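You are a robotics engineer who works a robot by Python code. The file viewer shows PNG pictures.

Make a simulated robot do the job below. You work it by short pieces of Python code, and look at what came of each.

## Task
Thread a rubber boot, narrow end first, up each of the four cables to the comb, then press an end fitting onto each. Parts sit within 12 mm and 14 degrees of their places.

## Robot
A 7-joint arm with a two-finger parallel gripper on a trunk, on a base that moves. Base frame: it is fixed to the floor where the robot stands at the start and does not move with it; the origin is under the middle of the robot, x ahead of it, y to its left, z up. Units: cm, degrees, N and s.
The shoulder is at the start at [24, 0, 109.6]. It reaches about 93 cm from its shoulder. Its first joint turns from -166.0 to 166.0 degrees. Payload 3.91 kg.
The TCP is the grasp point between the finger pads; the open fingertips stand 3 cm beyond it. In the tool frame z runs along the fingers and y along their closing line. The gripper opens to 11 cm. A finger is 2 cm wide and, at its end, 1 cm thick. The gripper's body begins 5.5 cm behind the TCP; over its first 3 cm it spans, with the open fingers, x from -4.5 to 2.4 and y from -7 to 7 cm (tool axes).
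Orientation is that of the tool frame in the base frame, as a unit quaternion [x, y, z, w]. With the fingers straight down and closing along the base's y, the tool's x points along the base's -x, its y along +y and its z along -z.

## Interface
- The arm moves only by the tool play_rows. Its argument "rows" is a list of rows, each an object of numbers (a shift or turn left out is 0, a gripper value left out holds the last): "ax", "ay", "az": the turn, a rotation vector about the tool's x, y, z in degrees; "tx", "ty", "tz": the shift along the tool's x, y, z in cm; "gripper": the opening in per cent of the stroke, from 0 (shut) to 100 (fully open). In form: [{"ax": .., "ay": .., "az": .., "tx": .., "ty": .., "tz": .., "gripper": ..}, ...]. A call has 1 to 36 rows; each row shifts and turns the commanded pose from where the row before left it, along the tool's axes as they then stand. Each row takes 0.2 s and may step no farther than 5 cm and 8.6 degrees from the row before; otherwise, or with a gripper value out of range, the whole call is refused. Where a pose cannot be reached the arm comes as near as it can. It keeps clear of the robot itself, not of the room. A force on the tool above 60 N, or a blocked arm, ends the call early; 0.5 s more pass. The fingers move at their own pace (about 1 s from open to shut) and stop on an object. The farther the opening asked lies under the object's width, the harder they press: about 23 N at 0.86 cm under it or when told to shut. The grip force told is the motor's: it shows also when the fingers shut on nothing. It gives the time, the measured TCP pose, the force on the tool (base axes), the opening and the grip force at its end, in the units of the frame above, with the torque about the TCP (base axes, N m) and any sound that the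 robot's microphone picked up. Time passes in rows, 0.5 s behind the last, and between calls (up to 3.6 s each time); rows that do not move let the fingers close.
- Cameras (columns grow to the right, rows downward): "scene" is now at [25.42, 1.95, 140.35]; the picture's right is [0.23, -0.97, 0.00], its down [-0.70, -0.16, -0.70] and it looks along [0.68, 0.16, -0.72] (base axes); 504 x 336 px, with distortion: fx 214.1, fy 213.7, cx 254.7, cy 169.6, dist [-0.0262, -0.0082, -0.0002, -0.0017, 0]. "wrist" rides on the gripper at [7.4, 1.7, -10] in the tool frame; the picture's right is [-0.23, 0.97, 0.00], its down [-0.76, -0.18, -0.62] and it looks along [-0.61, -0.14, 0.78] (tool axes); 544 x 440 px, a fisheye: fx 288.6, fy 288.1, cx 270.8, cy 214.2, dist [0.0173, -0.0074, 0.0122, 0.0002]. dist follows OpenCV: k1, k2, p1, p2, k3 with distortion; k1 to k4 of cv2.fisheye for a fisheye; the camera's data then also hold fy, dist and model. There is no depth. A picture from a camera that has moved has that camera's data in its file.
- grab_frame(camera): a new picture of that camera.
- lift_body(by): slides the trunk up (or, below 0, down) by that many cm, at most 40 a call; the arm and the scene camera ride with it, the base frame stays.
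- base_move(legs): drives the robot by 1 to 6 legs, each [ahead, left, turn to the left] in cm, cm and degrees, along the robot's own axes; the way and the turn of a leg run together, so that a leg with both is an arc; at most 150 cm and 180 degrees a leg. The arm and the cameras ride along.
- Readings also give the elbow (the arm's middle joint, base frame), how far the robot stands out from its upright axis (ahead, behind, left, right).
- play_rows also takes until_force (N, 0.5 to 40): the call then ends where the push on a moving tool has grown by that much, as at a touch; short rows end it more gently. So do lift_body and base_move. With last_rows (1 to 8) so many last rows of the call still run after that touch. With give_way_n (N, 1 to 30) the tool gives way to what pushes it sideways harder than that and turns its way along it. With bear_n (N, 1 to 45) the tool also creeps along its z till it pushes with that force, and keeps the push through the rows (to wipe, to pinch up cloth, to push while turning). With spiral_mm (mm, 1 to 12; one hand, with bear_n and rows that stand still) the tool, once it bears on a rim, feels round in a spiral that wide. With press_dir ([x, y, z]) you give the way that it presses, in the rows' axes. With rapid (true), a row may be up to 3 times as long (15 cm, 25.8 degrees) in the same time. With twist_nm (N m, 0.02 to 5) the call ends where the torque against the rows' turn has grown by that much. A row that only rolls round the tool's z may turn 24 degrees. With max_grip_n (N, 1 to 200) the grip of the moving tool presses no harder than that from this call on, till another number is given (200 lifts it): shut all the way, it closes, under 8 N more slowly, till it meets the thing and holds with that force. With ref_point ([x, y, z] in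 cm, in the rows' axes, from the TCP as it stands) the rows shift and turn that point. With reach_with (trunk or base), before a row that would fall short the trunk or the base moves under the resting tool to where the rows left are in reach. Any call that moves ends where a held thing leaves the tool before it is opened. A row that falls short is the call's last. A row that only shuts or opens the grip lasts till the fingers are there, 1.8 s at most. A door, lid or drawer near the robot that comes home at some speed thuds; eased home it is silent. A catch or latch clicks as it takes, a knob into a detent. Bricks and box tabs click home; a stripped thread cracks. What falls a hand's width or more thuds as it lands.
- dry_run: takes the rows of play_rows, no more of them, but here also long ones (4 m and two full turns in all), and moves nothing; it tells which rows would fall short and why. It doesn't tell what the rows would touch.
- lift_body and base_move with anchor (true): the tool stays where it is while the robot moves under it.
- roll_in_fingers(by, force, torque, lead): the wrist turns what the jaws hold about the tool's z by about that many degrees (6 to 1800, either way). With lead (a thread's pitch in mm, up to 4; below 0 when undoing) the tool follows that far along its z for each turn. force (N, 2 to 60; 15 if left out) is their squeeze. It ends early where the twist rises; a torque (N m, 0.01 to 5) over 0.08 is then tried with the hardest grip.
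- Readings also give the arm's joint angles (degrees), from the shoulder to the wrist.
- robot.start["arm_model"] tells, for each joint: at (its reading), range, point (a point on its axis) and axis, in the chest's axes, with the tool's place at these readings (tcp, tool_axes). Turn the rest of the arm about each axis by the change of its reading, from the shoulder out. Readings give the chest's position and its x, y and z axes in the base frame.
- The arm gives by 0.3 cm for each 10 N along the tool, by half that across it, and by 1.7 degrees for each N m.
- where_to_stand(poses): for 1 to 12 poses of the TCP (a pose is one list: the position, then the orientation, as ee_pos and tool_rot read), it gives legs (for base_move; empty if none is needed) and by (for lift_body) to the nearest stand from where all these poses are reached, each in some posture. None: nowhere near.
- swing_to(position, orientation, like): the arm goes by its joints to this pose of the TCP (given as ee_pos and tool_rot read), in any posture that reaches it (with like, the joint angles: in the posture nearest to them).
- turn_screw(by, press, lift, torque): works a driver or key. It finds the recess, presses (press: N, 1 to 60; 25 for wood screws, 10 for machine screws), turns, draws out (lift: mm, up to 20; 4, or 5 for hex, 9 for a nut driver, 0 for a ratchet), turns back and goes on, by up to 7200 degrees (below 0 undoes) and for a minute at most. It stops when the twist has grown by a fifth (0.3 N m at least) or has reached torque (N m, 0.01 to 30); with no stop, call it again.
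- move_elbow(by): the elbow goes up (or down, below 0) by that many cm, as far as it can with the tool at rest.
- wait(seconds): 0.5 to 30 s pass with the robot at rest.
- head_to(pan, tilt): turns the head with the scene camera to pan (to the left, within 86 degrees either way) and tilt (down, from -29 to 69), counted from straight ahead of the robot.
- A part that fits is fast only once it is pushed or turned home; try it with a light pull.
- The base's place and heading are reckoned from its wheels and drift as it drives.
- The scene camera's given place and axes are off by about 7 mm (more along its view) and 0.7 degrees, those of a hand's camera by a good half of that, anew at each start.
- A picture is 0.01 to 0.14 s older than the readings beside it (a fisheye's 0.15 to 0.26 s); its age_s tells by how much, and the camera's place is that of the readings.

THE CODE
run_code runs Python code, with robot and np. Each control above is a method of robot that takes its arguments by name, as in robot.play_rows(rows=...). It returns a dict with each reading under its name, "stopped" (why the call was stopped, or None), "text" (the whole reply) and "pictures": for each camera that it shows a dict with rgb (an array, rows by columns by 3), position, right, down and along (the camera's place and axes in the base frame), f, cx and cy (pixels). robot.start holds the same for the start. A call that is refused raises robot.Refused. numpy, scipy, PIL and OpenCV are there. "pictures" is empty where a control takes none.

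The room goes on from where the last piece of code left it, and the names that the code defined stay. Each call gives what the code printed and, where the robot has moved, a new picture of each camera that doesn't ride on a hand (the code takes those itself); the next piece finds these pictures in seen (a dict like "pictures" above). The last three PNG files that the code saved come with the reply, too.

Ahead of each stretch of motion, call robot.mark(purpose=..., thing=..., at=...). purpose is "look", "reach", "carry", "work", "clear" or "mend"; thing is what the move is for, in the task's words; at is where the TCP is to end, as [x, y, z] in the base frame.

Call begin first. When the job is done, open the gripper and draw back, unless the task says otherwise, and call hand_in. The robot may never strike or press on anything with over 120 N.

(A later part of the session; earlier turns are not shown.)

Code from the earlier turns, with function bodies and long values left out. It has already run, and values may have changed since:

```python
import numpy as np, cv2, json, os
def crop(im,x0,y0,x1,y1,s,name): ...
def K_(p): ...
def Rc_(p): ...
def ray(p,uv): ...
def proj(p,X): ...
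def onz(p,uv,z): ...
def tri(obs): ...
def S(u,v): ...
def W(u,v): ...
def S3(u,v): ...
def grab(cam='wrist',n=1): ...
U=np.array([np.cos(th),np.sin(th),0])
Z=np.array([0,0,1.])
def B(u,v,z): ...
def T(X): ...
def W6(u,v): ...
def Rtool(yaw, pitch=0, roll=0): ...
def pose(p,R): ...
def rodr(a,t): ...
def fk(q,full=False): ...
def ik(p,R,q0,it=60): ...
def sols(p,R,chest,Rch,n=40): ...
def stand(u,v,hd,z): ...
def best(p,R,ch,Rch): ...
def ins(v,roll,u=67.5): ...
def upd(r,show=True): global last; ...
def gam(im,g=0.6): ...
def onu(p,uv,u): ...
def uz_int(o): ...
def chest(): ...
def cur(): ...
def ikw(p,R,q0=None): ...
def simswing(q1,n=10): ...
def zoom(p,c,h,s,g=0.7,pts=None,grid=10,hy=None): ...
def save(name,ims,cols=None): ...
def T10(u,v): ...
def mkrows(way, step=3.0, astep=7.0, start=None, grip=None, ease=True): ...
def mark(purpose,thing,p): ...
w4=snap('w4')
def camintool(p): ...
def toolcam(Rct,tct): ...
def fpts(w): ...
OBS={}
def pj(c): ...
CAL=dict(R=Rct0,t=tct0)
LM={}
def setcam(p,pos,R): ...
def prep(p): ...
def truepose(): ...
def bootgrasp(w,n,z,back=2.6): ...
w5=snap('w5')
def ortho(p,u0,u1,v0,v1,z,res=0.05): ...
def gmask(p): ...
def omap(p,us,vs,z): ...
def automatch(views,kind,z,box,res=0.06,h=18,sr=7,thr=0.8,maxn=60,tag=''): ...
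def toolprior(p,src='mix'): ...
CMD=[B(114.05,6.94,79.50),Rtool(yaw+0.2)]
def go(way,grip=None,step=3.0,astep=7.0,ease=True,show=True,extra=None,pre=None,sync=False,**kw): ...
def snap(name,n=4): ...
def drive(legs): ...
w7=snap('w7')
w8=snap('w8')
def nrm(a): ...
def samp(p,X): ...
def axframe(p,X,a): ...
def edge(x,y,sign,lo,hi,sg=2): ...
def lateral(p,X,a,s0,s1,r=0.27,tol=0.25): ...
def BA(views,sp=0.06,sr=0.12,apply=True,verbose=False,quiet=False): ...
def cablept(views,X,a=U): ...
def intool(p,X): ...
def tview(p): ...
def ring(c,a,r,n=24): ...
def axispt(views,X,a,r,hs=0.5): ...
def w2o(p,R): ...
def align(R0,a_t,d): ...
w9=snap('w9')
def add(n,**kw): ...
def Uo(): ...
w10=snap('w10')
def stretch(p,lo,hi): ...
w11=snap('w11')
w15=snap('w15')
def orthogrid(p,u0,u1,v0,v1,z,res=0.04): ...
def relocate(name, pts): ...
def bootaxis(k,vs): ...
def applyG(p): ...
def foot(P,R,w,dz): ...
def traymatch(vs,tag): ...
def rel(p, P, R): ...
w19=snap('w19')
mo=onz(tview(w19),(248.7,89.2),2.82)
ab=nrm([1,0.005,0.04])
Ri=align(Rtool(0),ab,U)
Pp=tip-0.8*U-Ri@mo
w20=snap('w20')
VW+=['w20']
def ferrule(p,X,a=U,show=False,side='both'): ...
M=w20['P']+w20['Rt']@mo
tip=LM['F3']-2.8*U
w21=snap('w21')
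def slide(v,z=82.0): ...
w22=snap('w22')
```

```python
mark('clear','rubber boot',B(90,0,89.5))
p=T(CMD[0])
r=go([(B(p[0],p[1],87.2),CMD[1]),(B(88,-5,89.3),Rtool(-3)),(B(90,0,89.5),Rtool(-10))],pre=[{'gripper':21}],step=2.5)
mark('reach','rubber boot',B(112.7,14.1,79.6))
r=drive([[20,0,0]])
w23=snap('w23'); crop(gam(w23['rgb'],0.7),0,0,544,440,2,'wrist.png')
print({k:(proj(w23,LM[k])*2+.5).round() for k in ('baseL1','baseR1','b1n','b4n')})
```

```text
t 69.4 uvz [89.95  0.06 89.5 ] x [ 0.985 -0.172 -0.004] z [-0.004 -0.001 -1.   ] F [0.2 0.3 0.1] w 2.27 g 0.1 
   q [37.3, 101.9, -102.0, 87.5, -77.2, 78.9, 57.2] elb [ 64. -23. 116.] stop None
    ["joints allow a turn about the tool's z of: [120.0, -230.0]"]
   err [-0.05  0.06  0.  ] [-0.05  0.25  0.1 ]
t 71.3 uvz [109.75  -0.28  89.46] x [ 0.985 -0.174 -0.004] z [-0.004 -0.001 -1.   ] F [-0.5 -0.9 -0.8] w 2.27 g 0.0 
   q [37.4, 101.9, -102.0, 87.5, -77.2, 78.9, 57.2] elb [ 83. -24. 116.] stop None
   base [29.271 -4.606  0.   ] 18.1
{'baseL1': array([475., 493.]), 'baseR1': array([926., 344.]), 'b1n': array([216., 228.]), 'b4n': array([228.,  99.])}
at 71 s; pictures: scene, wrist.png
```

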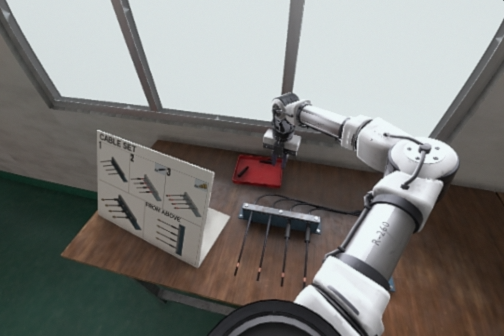

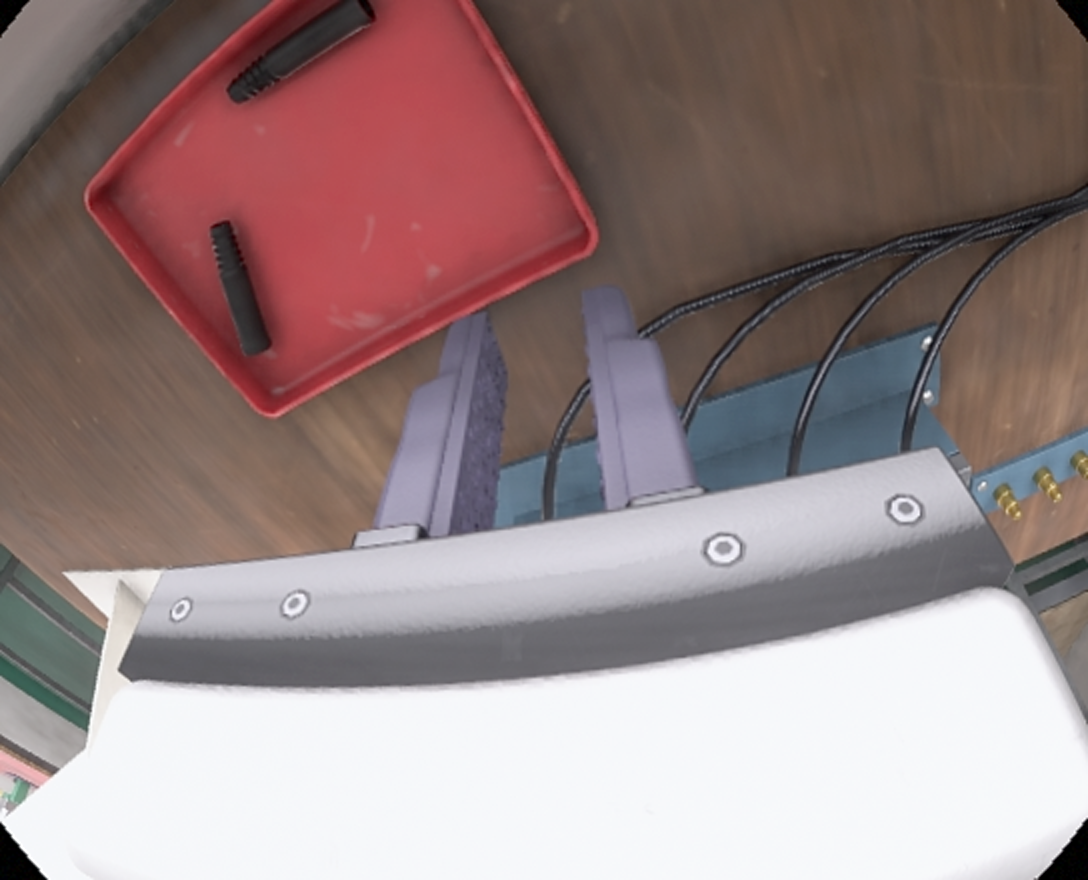

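```python
pts={'baseR1':W(927,343),'b1n':W(219,225),'b4n':W(232,96),'fitBL':W(982,486)}
relocate('w23',pts); VW+=['w23']
for k in ('baseR1','b1n','fitBL'): add(k,w23=pts[k])
traymatch(['w3','w4','w5','w23'],'f'); BA(VW)
n1,a1=bootaxis('b1',['w2','w3','w15','w23']); print(T(n1),T(a1))
yaw=np.degrees(np.arctan2(T(a1)[1],T(a1)[0])); pg=n1-3.7*a1; pg[2]=n1[2]+2.62
r=go([rel(w23,pg+B(-0.3,-1.5,4.5),Rtool(yaw+1)),rel(w23,pg+2.7*Z,Rtool(yaw))],step=2.5)
w24=snap('w24'); applyG(w24); VW+=['w24']
traymatch(['w3','w4','w5','w23','w24'],'f'); BA(VW)
save('b.png',[zoom(w24,(265,150),70,4,g=0.6,hy=105,pts=proj(w24,foot(w24['P'],w24['Rt'],2.3,w24['P'][2]-3-z)+[n1])) for z in (78,77)]); crop(gam(w24['rgb'],0.7),0,0,544,440,2,'wrist.png')
```

```text
reloc [-0.    0.17  0.15] [ 0.7  0.6 -0.2  0.  -0.5 -0.1  0.4  0.2]
table 18 {'w3': 11, 'w4': 14, 'w5': 9, 'w23': 11}
tray 9 {'w3': 4, 'w4': 6, 'w5': 6, 'w23': 6}
cost 168.4 n 611 cal [-0.529 -0.674  0.133 -0.176  0.111 -0.116  0.095 -0.012  0.002 75.963] rms 0.137 grp 0.13 [0.01 0.09 0.07]
   w17 [-0.02  0.07  0.06 -0.    0.05 -0.04] [113.51   1.62  79.8 ]
   w19 [ 0.01  0.05  0.    0.   -0.06 -0.08] [80.82 -0.86 90.57]
   w20 [ 0.07  0.03  0.06 -0.    0.06  0.07] [66.76 -6.6  84.78]
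   w23 [ 0.05 -0.02  0.    0.    0.    0.02] [109.74  -0.13  89.57]
[[115.37  13.15  76.94]
 [114.53  13.46  76.98]
 [113.12  13.97  77.01]
 [111.98  14.36  77.07]
 [110.87  14.8   77.06]]
[116.03   12.909  76.927] [ 0.939 -0.342 -0.028]
t 73.5 uvz [112.71  13.86  82.31] x [ 0.94  -0.34  -0.004] z [-0.005 -0.002 -1.   ] F [-0.6 -0.1  0.4] w 2.27 g 0.0 
   q [15.5, 94.1, -106.9, 70.3, -80.0, 75.7, 72.3] elb [ 88. -12. 111.] stop None
    ["joints allow a turn about the tool's z of: [100.0, -240.0]"]
   err [ 0.14 -0.15  0.21] [-0.05  0.17  0.18]
table 18 {'w3': 10, 'w4': 13, 'w5': 9, 'w23': 10, 'w24': 10}
tray 11 {'w3': 3, 'w4': 5, 'w5': 4, 'w23': 8, 'w24': 7}
cost 173.4 n 623 cal [-0.538 -0.676  0.123 -0.18   0.113 -0.105  0.092 -0.013  0.003 75.985] rms 0.137 grp 0.09 [ 0.03  0.16 -0.02]
   w19 [ 0.01  0.05  0.   -0.   -0.06 -0.08] [80.85 -0.87 90.58]
   w20 [0.07 0.03 0.06 0.   0.06 0.07] [66.79 -6.6  84.8 ]
   w23 [ 0.04  0.01  0.06 -0.01 -0.04  0.1 ] [109.75  -0.13  89.56]
   w24 [ 0.07 -0.09 -0.06  0.01  0.04 -0.1 ] [112.68  14.13  82.17]
at 73 s; pictures: scene, b.png, wrist.png
```

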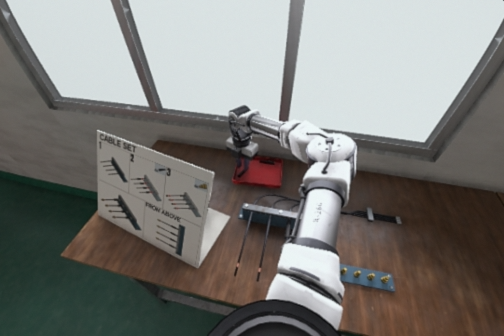

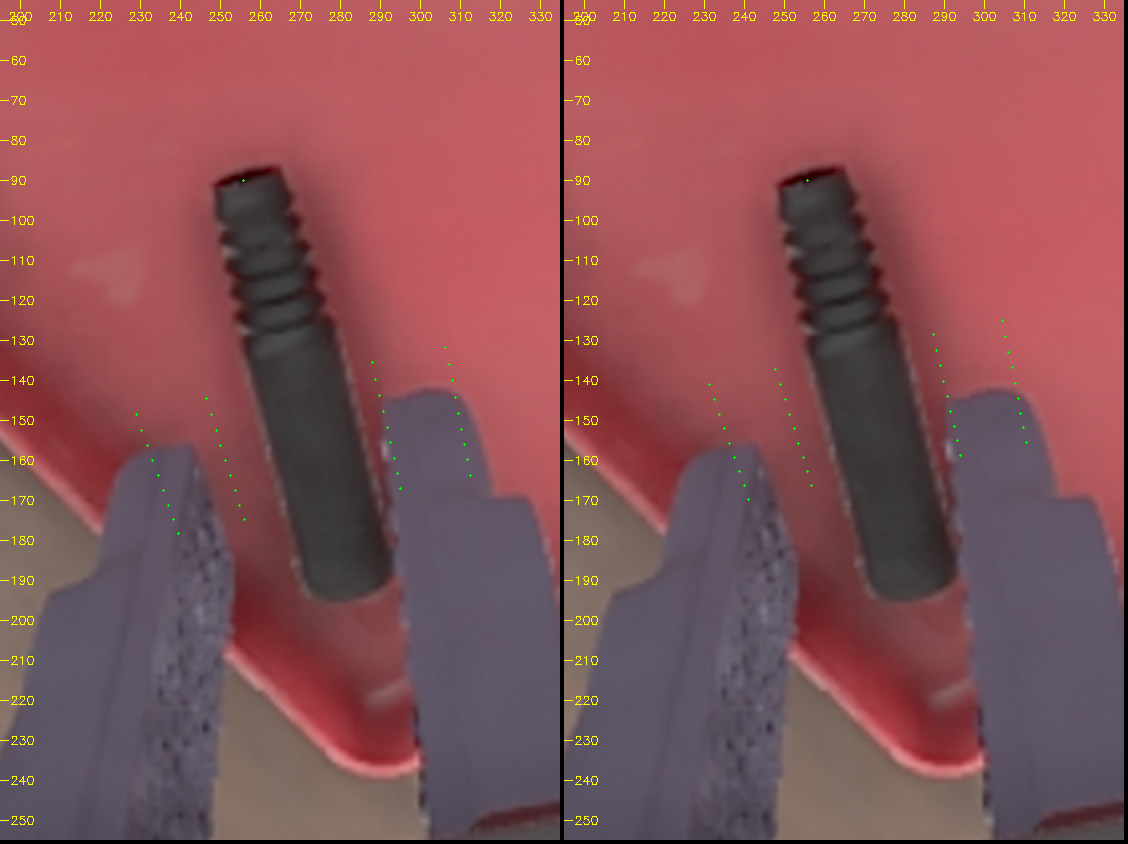

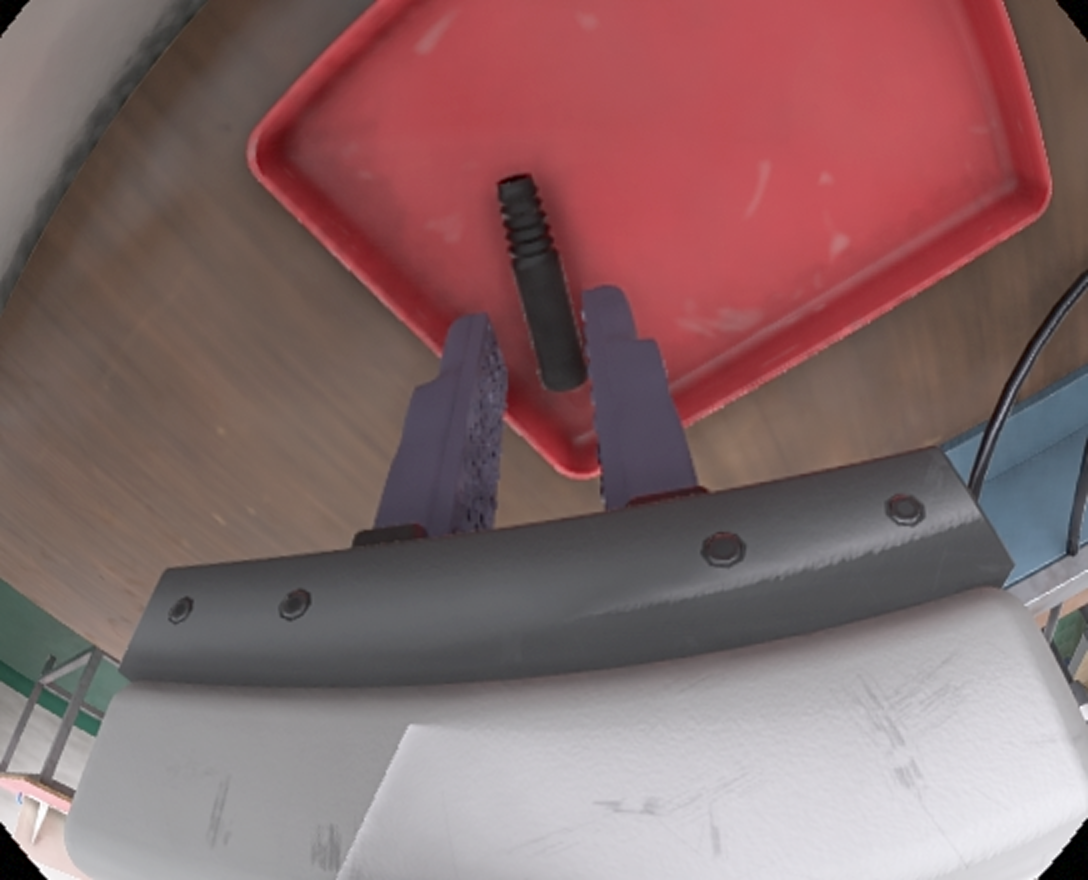

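```python
n1,a1=bootaxis('b1',['w3','w15','w23','w24']); pg=n1-3.65*a1-0.05*np.cross(Z,a1); pg[2]=n1[2]+2.6
r=go([rel(w24,pg,Rtool(yaw))],step=0.6,until_force=6)
w25=snap('w25'); applyG(w25)
if not r['stopped']:
    r=upd(robot.play_rows(rows=[{'gripper':0}])); w26=snap('w26')
    save('b.png',[zoom(p,(270,155),50,6,g=0.55,hy=75) for p in (w25,w26)])
    VW+=['w25']; traymatch(['w3','w4','w5','w23','w24','w25'],'f'); BA(VW)
    n1,a1=bootaxis('b1',['w3','w15','w23','w24','w25']); print('in hand',intool(w25,n1),w25['Rt'].T@a1)
```

```text
[[115.36  13.11  77.  ]
 [114.51  13.41  77.03]
 [113.1   13.93  77.06]
 [111.98  14.35  77.08]
 [110.86  14.77  77.1 ]]
t 75.2 uvz [112.45  13.97  79.68] x [ 0.937 -0.349  0.002] z [ 0.003  0.003 -1.   ] F [ 0.3 -0.4  0.5] w 2.27 g 0.1 
   q [15.3, 92.1, -108.3, 70.2, -81.6, 73.3, 73.3] elb [ 89. -12. 110.] stop None
    ["joints allow a turn about the tool's z of: [100.0, -240.0]"]
   err [-0.02  0.01  0.15] [ 0.27 -0.11 -0.29]
t 76.4 uvz [112.45  13.97  79.67] x [ 0.937 -0.349  0.002] z [ 0.003  0.003 -1.   ] F [ 0.3  0.6 -0.2] w 1.33 g 14.5 
   q [15.3, 92.1, -108.3, 70.2, -81.6, 73.3, 73.3] elb [ 89. -12. 110.] stop None
    ['mean force: [0.17, 0.23, 0.19]', "joints allow a turn about the tool's z of: [100.0, -240.0]"]
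table 18 {'w3': 10, 'w4': 10, 'w5': 8, 'w23': 10, 'w24': 9, 'w25': 8}
tray 15 {'w3': 3, 'w4': 6, 'w5': 4, 'w23': 8, 'w24': 10, 'w25': 11}
cost 213.1 n 641 cal [-0.544 -0.653  0.11  -0.179  0.107 -0.101  0.091 -0.013  0.003 75.973] rms 0.148 grp 0.06 [ 0.07  0.15 -0.  ]
   w20 [0.07 0.03 0.05 0.   0.05 0.07] [66.79 -6.62 84.8 ]
   w23 [ 0.05  0.    0.08 -0.05 -0.01  0.09] [109.75  -0.13  89.57]
   w24 [ 0.02 -0.   -0.01 -0.02  0.08 -0.09] [112.69  14.14  82.2 ]
   w25 [-0.03 -0.01 -0.02  0.07 -0.06 -0.  ] [112.55  14.09  79.69]
[[115.35  13.11  77.  ]
 [114.5   13.42  77.03]
 [113.1   13.94  77.06]
 [111.97  14.36  77.08]
 [110.85  14.77  77.1 ]]
in hand [ 3.659 -0.044  2.715] [ 1.    -0.001  0.024]
at 76 s; pictures: scene, b.png
```

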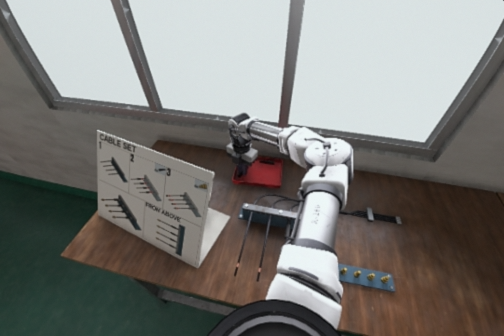

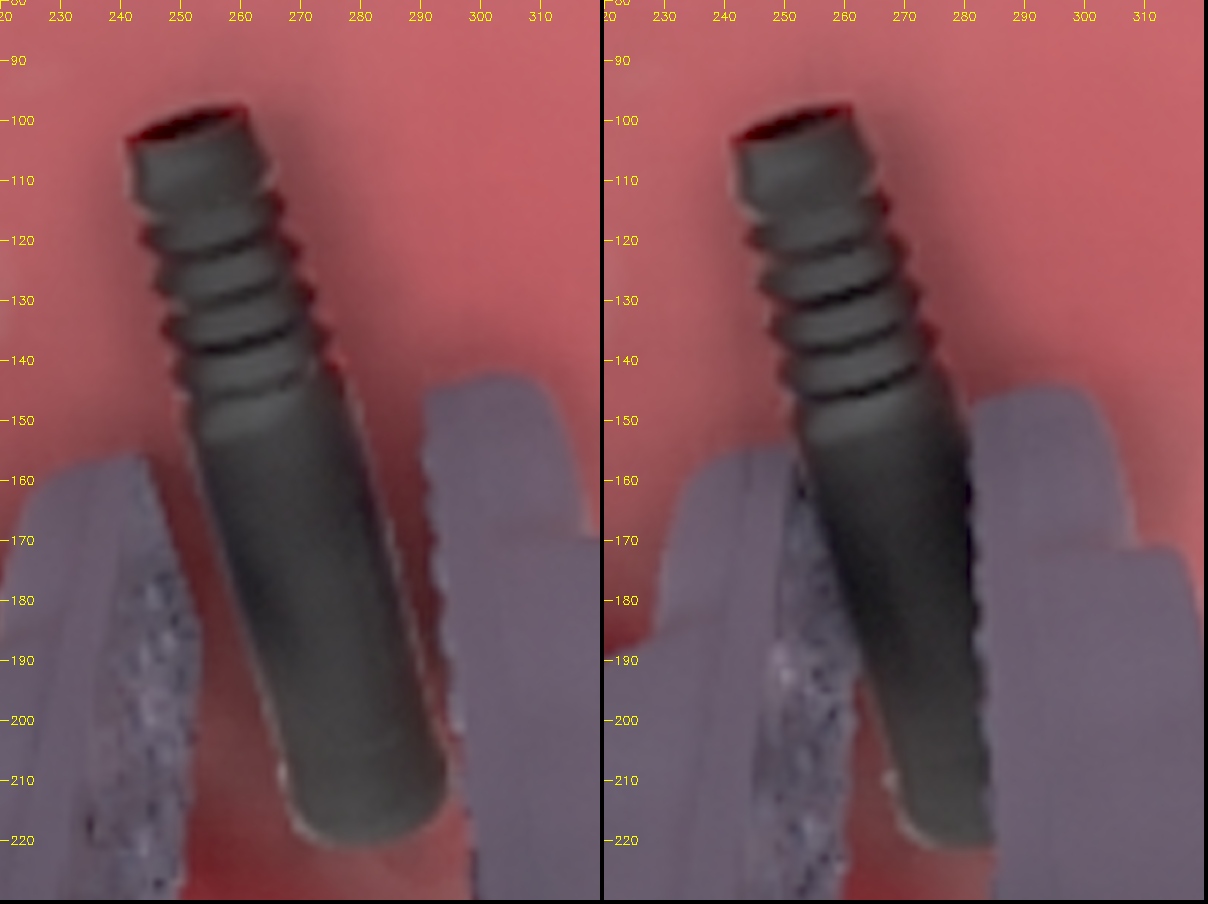

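```python
tv=tview(w26); print('white body',onz(tv,W(115,685),-8.5),onz(tv,W(1005,590),-8.5),'black',onz(tv,W(165,570),-5.5),onz(tv,W(938,448),-5.5))
print('card foot',T(onz(w7,W(307,410),76.2)),T(onz(w7,W(223,60),76.2)))
mark('carry','rubber boot',B(67.4,5,84.6))
r=go([(CMD[0]+3.2*Z,CMD[1]),(B(110,9,88),Rtool(-14,0,3)),(B(101,1,90.5),Rtool(0,0,12))])
r=drive([[-20,0,0]])
w27=snap('w27'); crop(gam(w27['rgb'],0.8),0,0,544,440,2,'wrist.png')
print({k:(proj(w27,LM[k])*2+.5).round() for k in ('fitBL','fitFL','F1','F2','cL')})
```

```text
white body [ 3.881 -3.062 -8.5  ] [ 3.929  4.152 -8.5  ] black [ 2.114 -5.717 -5.5  ] [ 2.163  5.636 -5.5  ]
card foot [73.034 17.651 76.2  ] [91.843 13.314 76.2  ]
t 79.1 uvz [100.96   0.86  90.69] x [ 1.     0.001 -0.001] z [-0.001  0.214 -0.977] F [-0.6  0.4 -0.3] w 1.33 g 14.5 
   q [51.6, 100.1, -95.7, 108.4, -74.8, 71.5, 53.6] elb [ 78. -30. 115.] stop None
    ["joints allow a turn about the tool's z of: [130.0, -220.0]"]
   err [-0.04 -0.14  0.19] [0.35 0.08 0.04]
t 81.1 uvz [80.78  0.48 90.59] x [ 1.    -0.006 -0.   ] z [ 0.001  0.211 -0.977] F [-0.2 -0.  -0.2] w 1.33 g 14.2 
   q [51.6, 100.1, -95.8, 108.4, -74.8, 71.5, 53.6] elb [ 58. -31. 115.] stop None
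   base [ 8.957 -4.431  0.   ] 17.9
{'fitBL': array([1111.,  141.]), 'fitFL': array([1101.,  206.]), 'F1': array([nan, nan]), 'F2': array([652., 383.]), 'cL': array([278., -35.])}
at 81 s; pictures: scene, wrist.png
```

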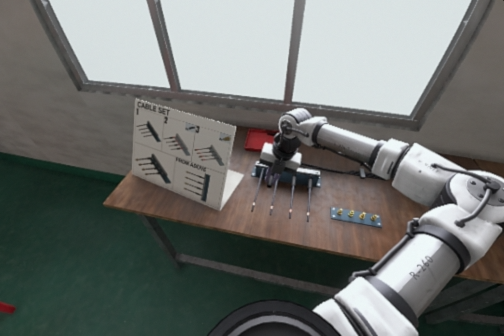

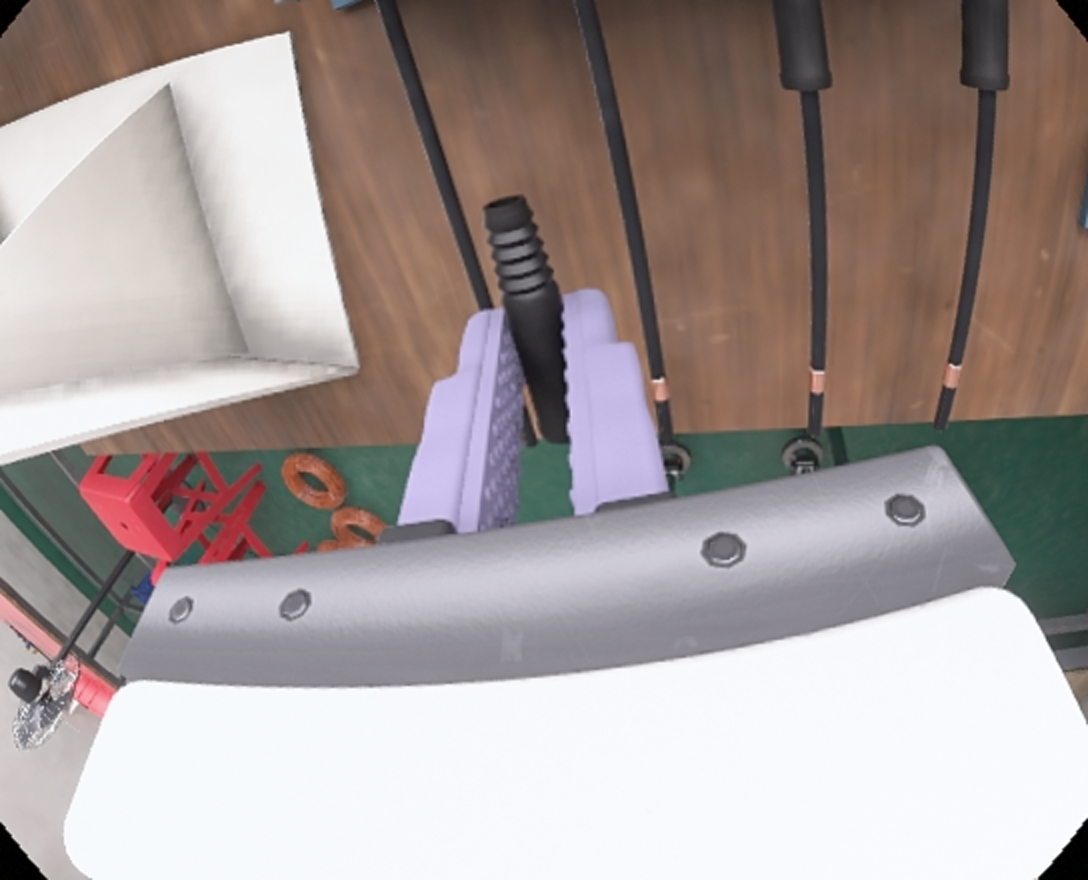

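```python
LM['cardA']=B(73.034,17.651,76.2);LM['cardB']=B(91.843,13.314,76.2); LM['F1']=onz(w8,OBS['F1']['w8'],LM['F2'][2]); print(T(LM['F1']))
relocate('w27',{'F2':W(659,390),'cardA':W(357,370),'cardB':W(289,34)})
add('F2',w27=ferrule(w27,LM['F2'],show=True,side='far')); VW+=['w27']
automatch(['w7','w8','w19','w27'],'table',CAL['zt'],(66,92,-25,20),tag='g',h=14,maxn=25); BA(VW)
mo=onz(tview(w27),(251.7,100.8),2.73); ab=nrm([1,0.003,0.035]); print(mo)
LM['F1']=onz(w8,OBS['F1']['w8'],LM['F2'][2])
Ri=align(Rtool(0,0,12),ab,U); tip=LM['F1']-2.8*U; Pp=tip-0.8*U-Ri@mo
r=go([rel(w27,Pp+B(2,-0.8,3.5),Ri),rel(w27,Pp+B(0.2,-0.2,1.5),Ri),rel(w27,Pp,Ri)],step=2.3)
w28=snap('w28'); applyG(w28); VW+=['w28']
add('F1',w28=ferrule(w28,LM['F1'],show=True,side='near'))
automatch(['w7','w8','w20','w27','w28'],'table',CAL['zt'],(66,92,-25,30),tag='g',h=14,maxn=40); BA(VW)
print('F1',T(LM['F1']),'F2',T(LM['F2']),'mouth',T(w28['P']+w28['Rt']@mo),'axis',T(w28['Rt']@ab))
save('b.png',zoom(w28,(250,70),45,7,g=0.6,hy=70,pts=proj(tview(w28),np.r_[[mo+s*ab for s in np.arange(-2,5,.5)],ring(mo,ab,.48)]))); crop(gam(w28['rgb'],0.8),0,0,544,440,2,'wrist.png')
```

```text
[74.72   5.502 81.964]
reloc [0.29 0.28 0.58] [-0.3 -0.5 -0.2  1.   0.6 -0.2]
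  dia [0.    0.556] len 1.016
table 25 {'w7': 20, 'w8': 11, 'w19': 19, 'w27': 19}
cost 225.7 n 711 cal [-0.542 -0.656  0.109 -0.18   0.107 -0.1    0.09  -0.013  0.003 75.968] rms 0.145 grp 0.19 [0.18 0.25 0.05]
   w23 [ 0.05  0.    0.08 -0.05 -0.01  0.09] [109.74  -0.13  89.57]
   w24 [ 0.02  0.   -0.01 -0.02  0.08 -0.09] [112.69  14.14  82.2 ]
   w25 [-0.03 -0.01 -0.02  0.07 -0.06 -0.01] [112.55  14.09  79.69]
   w27 [0.05 0.   0.   0.   0.   0.02] [80.92  0.78 90.7 ]
[ 3.718 -0.008  2.73 ]
t 83.6 uvz [67.21  4.73 84.33] x [ 0.999 -0.007  0.032] z [ 0.033  0.212 -0.977] F [0.1 0.4 0.5] w 1.33 g 14.8 
   q [54.8, 100.1, -104.0, 134.4, -91.7, 60.6, 77.8] elb [ 56. -33. 115.] stop None
    ["joints allow a turn about the tool's z of: [90.0, -250.0]"]
   err [ 0.03  0.05 -0.06] [0.34 0.15 0.01]
  dia [-0.    0.59] len 1.005
table 40 {'w7': 23, 'w8': 19, 'w20': 18, 'w27': 25, 'w28': 12}
cost 259.6 n 741 cal [-0.534 -0.668  0.126 -0.18   0.109 -0.105  0.092 -0.013  0.004 75.967] rms 0.151 grp 0.25 [0.21 0.23 0.06]
   w24 [ 0.02 -0.   -0.01 -0.02  0.08 -0.09] [112.69  14.14  82.2 ]
   w25 [-0.03 -0.01 -0.02  0.07 -0.06 -0.01] [112.55  14.09  79.69]
   w27 [ 0.07  0.04 -0.03 -0.02  0.03  0.01] [80.92  0.78 90.7 ]
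   w28 [-0.09  0.06  0.01  0.02 -0.03  0.01] [67.29  4.89 84.38]
F1 [74.699  5.517 81.94 ] F2 [74.728 -0.51  81.966] mouth [71.088  5.466 81.836] axis [ 1.     0.002 -0.003]
at 84 s; pictures: scene, b.png, wrist.png
```

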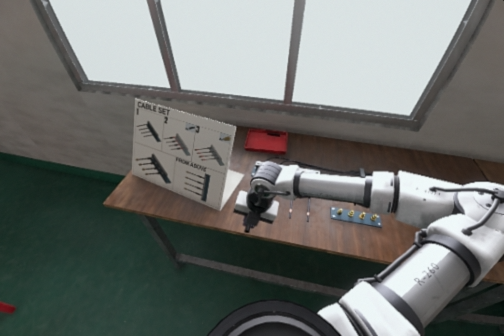

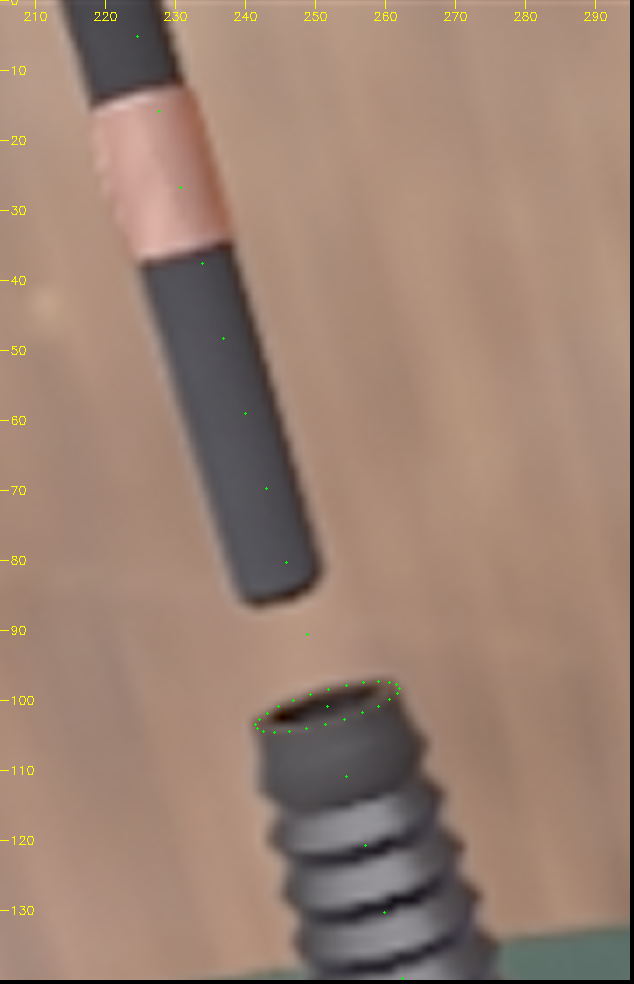

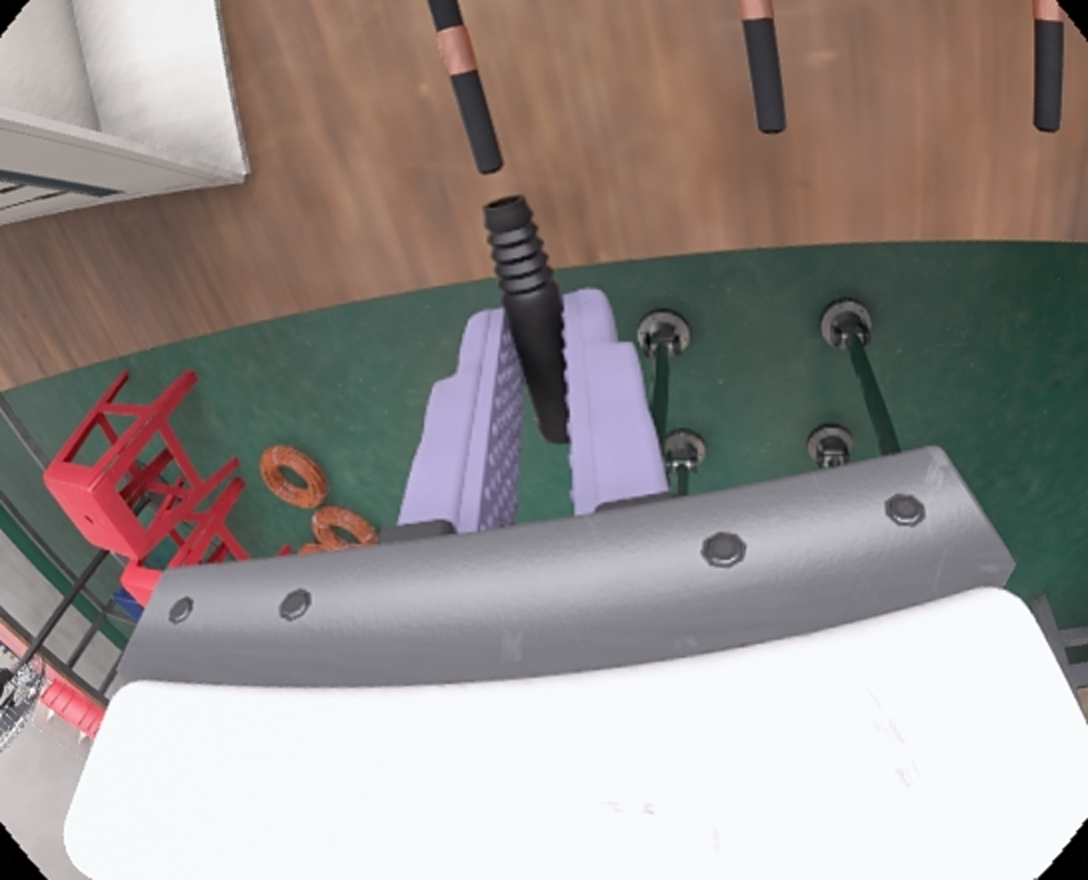

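```python
tip=LM['F1']-2.8*U-0.03*Z
mark('work','rubber boot',B(91.9,5.5,82)-Ri@mo)
r=go([rel(w28,tip-0.5*U-Ri@mo,Ri),rel(w28,tip+1.0*U-Ri@mo,Ri)],step=0.2,until_force=7)
w29=snap('w29'); save('b.png',[zoom(p,(250,70),45,7,g=0.6,hy=70,pts=proj(tview(p),[mo+s*ab for s in np.arange(-2,5,.5)])) for p in (w28,w29)])
```

```text
t 86.3 uvz [68.91  4.79 84.63] x [ 0.999 -0.007  0.033] z [ 0.033  0.202 -0.979] F [ 1.  -0.1 -1. ] w 1.33 g 14.8 
   q [53.4, 100.1, -103.6, 131.3, -90.2, 61.3, 76.0] elb [ 57. -32. 115.] stop None
    ["joints allow a turn about the tool's z of: [90.0, -240.0]"]
   err [-0.07  0.06  0.18] [-0.09  0.31  0.1 ]
at 86 s; pictures: scene, b.png
```

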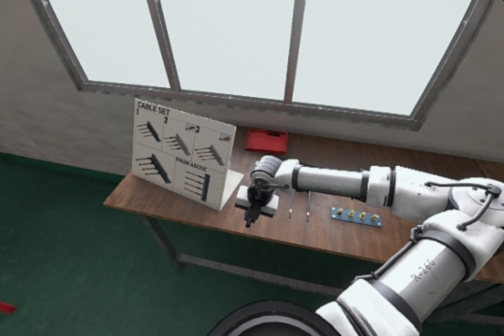

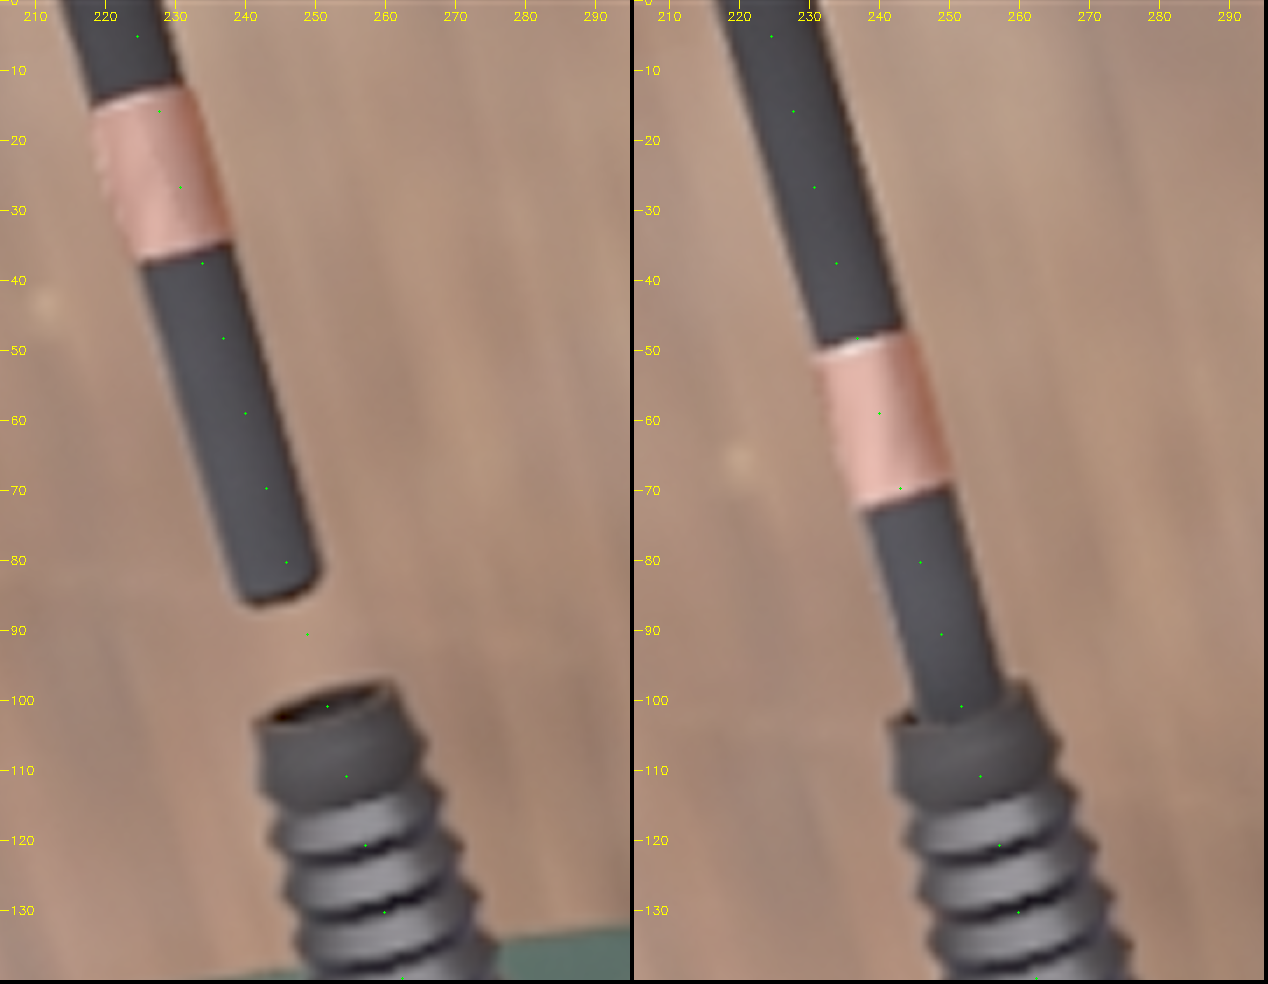

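```python
r=slide(5.5,81.95)
w30=snap('w30'); applyG(w30); print(T(w30['P']+w30['Rt']@mo)); crop(gam(w30['rgb'],0.7),0,0,544,440,2,'wrist.png')
LM['b4w']=LM['b4n']+6.5*nrm(B(0.01,-1,0.03))
n4,a4=bootaxis('b4',['w4','w5','w15','w23']); print(T(n4),T(a4))
save('a.png',[orthogrid(p,117,127,-3,11,z,0.025) for p in (w4,w5,w15) for z in (78.0,76.4)],2)
```

```text
t 95.9 uvz [87.98  4.77 84.51] x [ 0.999 -0.009  0.032] z [ 0.034  0.202 -0.979] F [-1.6 -1.2 -1.1] w 1.33 g 14.4 
   q [38.5, 94.9, -102.0, 92.5, -79.5, 67.5, 50.8] elb [ 63. -25. 112.] stop stopped in row 30: the force on the tool changed by as much as was asked; the commanded pose now lies on the row's line, as far along as the tool got
    ["joints allow a turn about the tool's z of: [140.0, -220.0]", "stopped in row 30: the force on the tool changed by as much as was asked; the commanded pose now lies on the row's line, as far along as the tool got"]
   err [0.96 0.09 0.08] [-0.32  0.15 -0.03]
[91.904  5.579 82.071]
[[120.4    8.07  77.04]
 [120.42   7.17  77.09]
 [120.46   5.67  77.09]
 [120.48   4.47  77.12]
 [120.5    3.28  77.16]]
[120.388   8.773  77.037] [-0.021  1.    -0.021]
at 96 s; pictures: scene, wrist.png, a.png
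```

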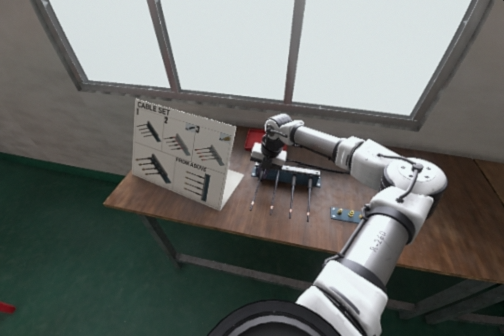

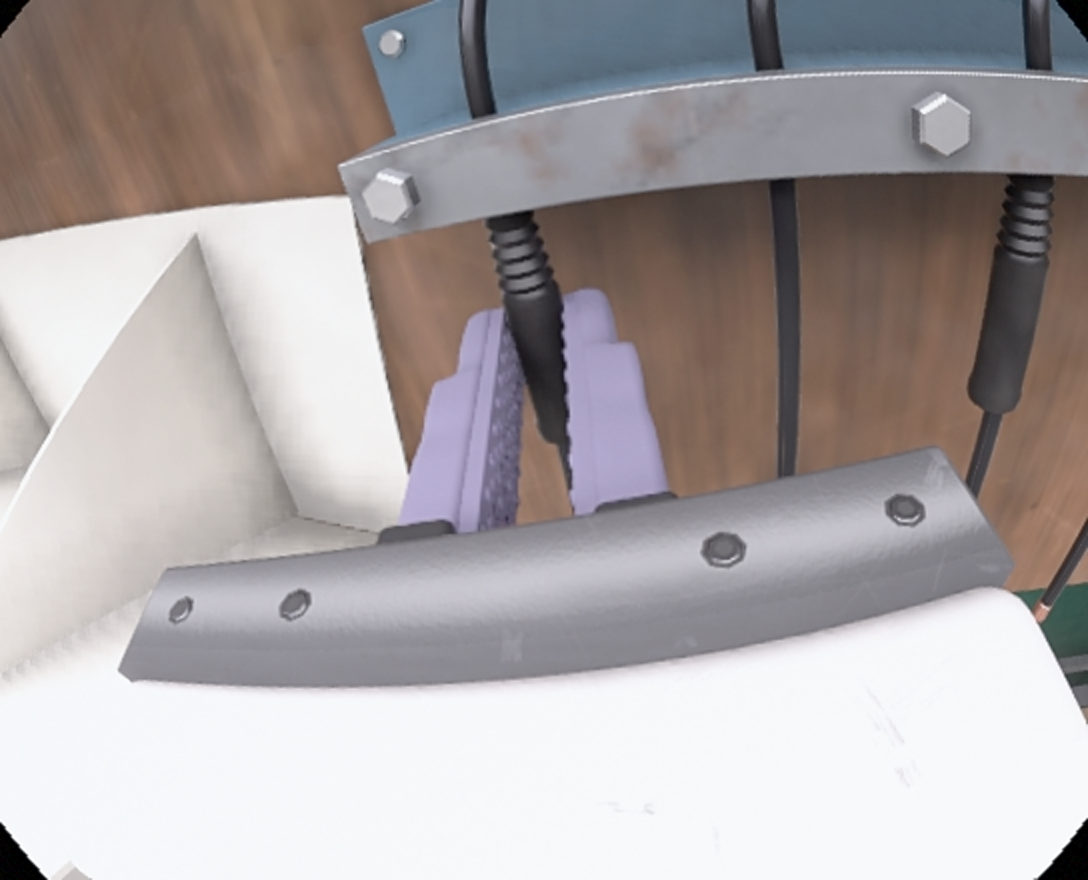

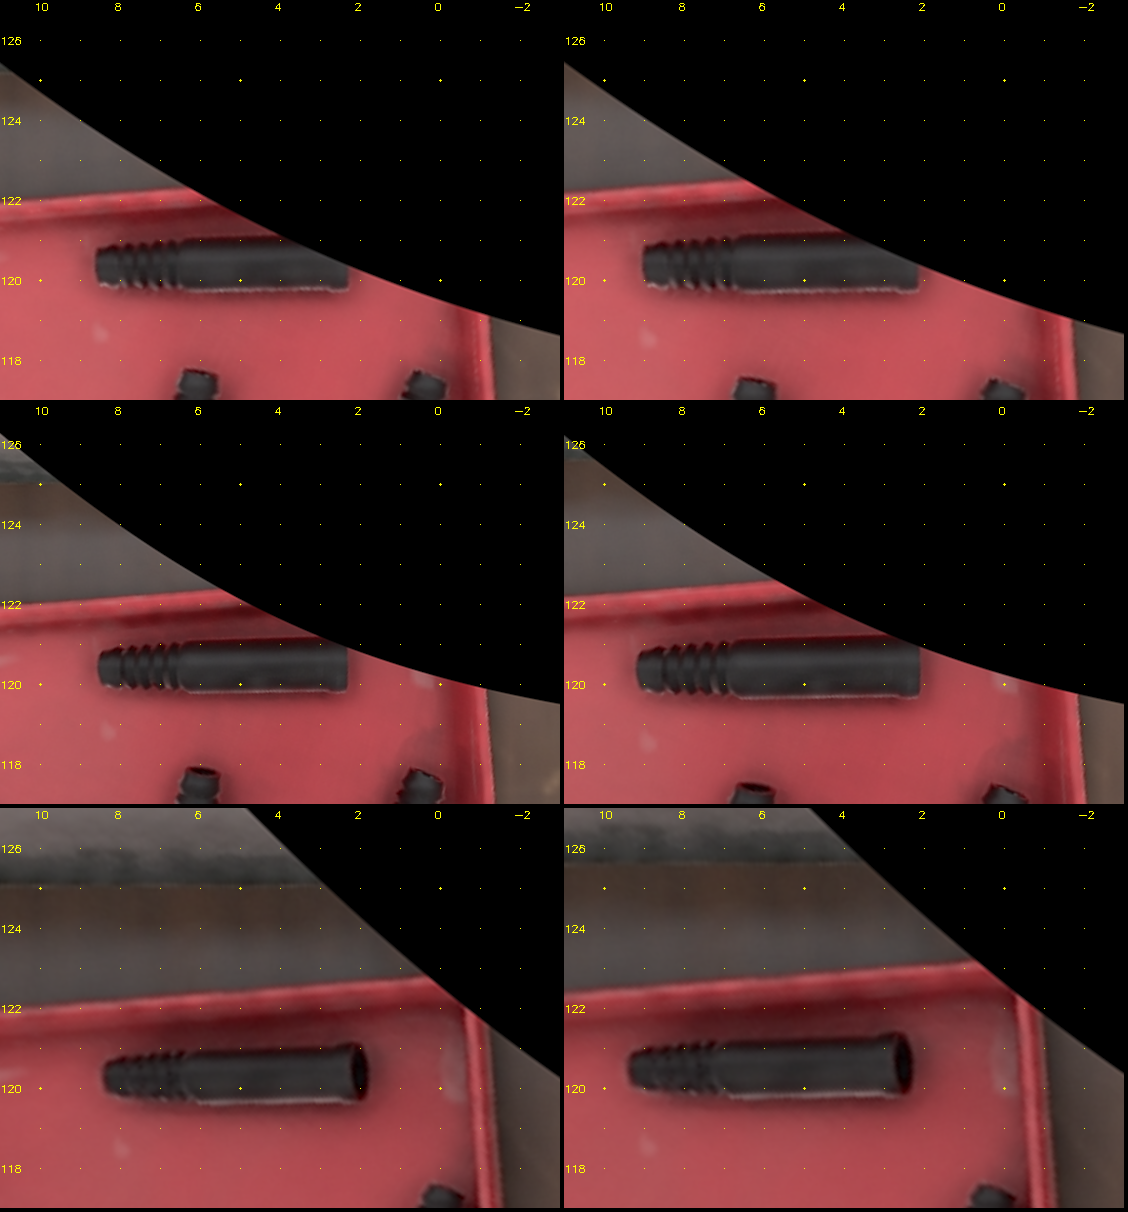

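```python
mark('clear','rubber boot',B(90,1.5,89.5))
r=go([(CMD[0]-2.6*CMD[1][:,2],CMD[1]),(B(88.5,3,89.3),Rtool(5,0,8)),(B(90,1.5,89.5),Rtool(20,0,3))],pre=[{'gripper':21}],step=2.5)
mark('reach','rubber boot',B(120,4.6,81))
r=drive([[20,0,0]])
w31=snap('w31')
r=go([(B(114.5,4.5,86),Rtool(91,0,-14))])
w32=snap('w32'); crop(gam(w32['rgb'],0.7),0,0,544,440,2,'wrist.png'); crop(gam(w31['rgb'],0.7),0,0,544,440,2,'a.png')
for p in (w31,w32): print({k:(proj(p,LM[k])*2+.5).round() for k in ('baseL1','baseR1','b4n','sp1','sp2','sp3')})
```

```text
t 98.2 uvz [90.05  1.49 89.43] x [ 0.939  0.343 -0.003] z [-0.021  0.048 -0.999] F [-0.2  0.8  0.4] w 2.35 g 0.1 
   q [35.6, 99.6, -100.1, 85.3, -76.7, 79.7, 26.8] elb [ 64. -23. 115.] stop None
    ["joints allow a turn about the tool's z of: [160.0, -200.0]"]
   err [ 0.05 -0.01 -0.07] [-0.08  0.15  0.04]
t 100.1 uvz [110.18   0.6   89.48] x [ 0.942  0.335 -0.001] z [-0.018  0.05  -0.999] F [-0.4 -0.2 -0.5] w 2.35 g 0.0 
   q [35.6, 99.6, -100.1, 85.4, -76.7, 79.6, 27.0] elb [ 84. -24. 115.] stop None
   base [28.989 -5.07   0.   ] 17.3
t 103.2 uvz [114.5    4.58  85.96] x [-0.018  1.    -0.002] z [ 0.242  0.003 -0.97 ] F [ 0.9 -0.6 -0.1] w 2.35 g 0.0 
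   q [30.6, 97.3, -103.6, 86.0, -93.3, 68.7, -34.9] elb [ 85. -21. 113.] stop None
    ["joints allow a turn about the tool's z of: [210.0, -130.0]"]
   err [ 0.    0.08 -0.04] [-0.1   0.01  0.  ]
{'baseL1': array([367., 436.]), 'baseR1': array([822., 486.]), 'b4n': array([365., -53.]), 'sp1': array([366.,  -6.]), 'sp2': array([456., 169.]), 'sp3': array([702.,  63.])}
{'baseL1': array([ 17., 319.]), 'baseR1': array([312., 680.]), 'b4n': array([621., 110.]), 'sp1': array([564., 116.]), 'sp2': array([397., 274.]), 'sp3': array([588., 417.])}
at 103 s; pictures: scene, wrist.png, a.png
```

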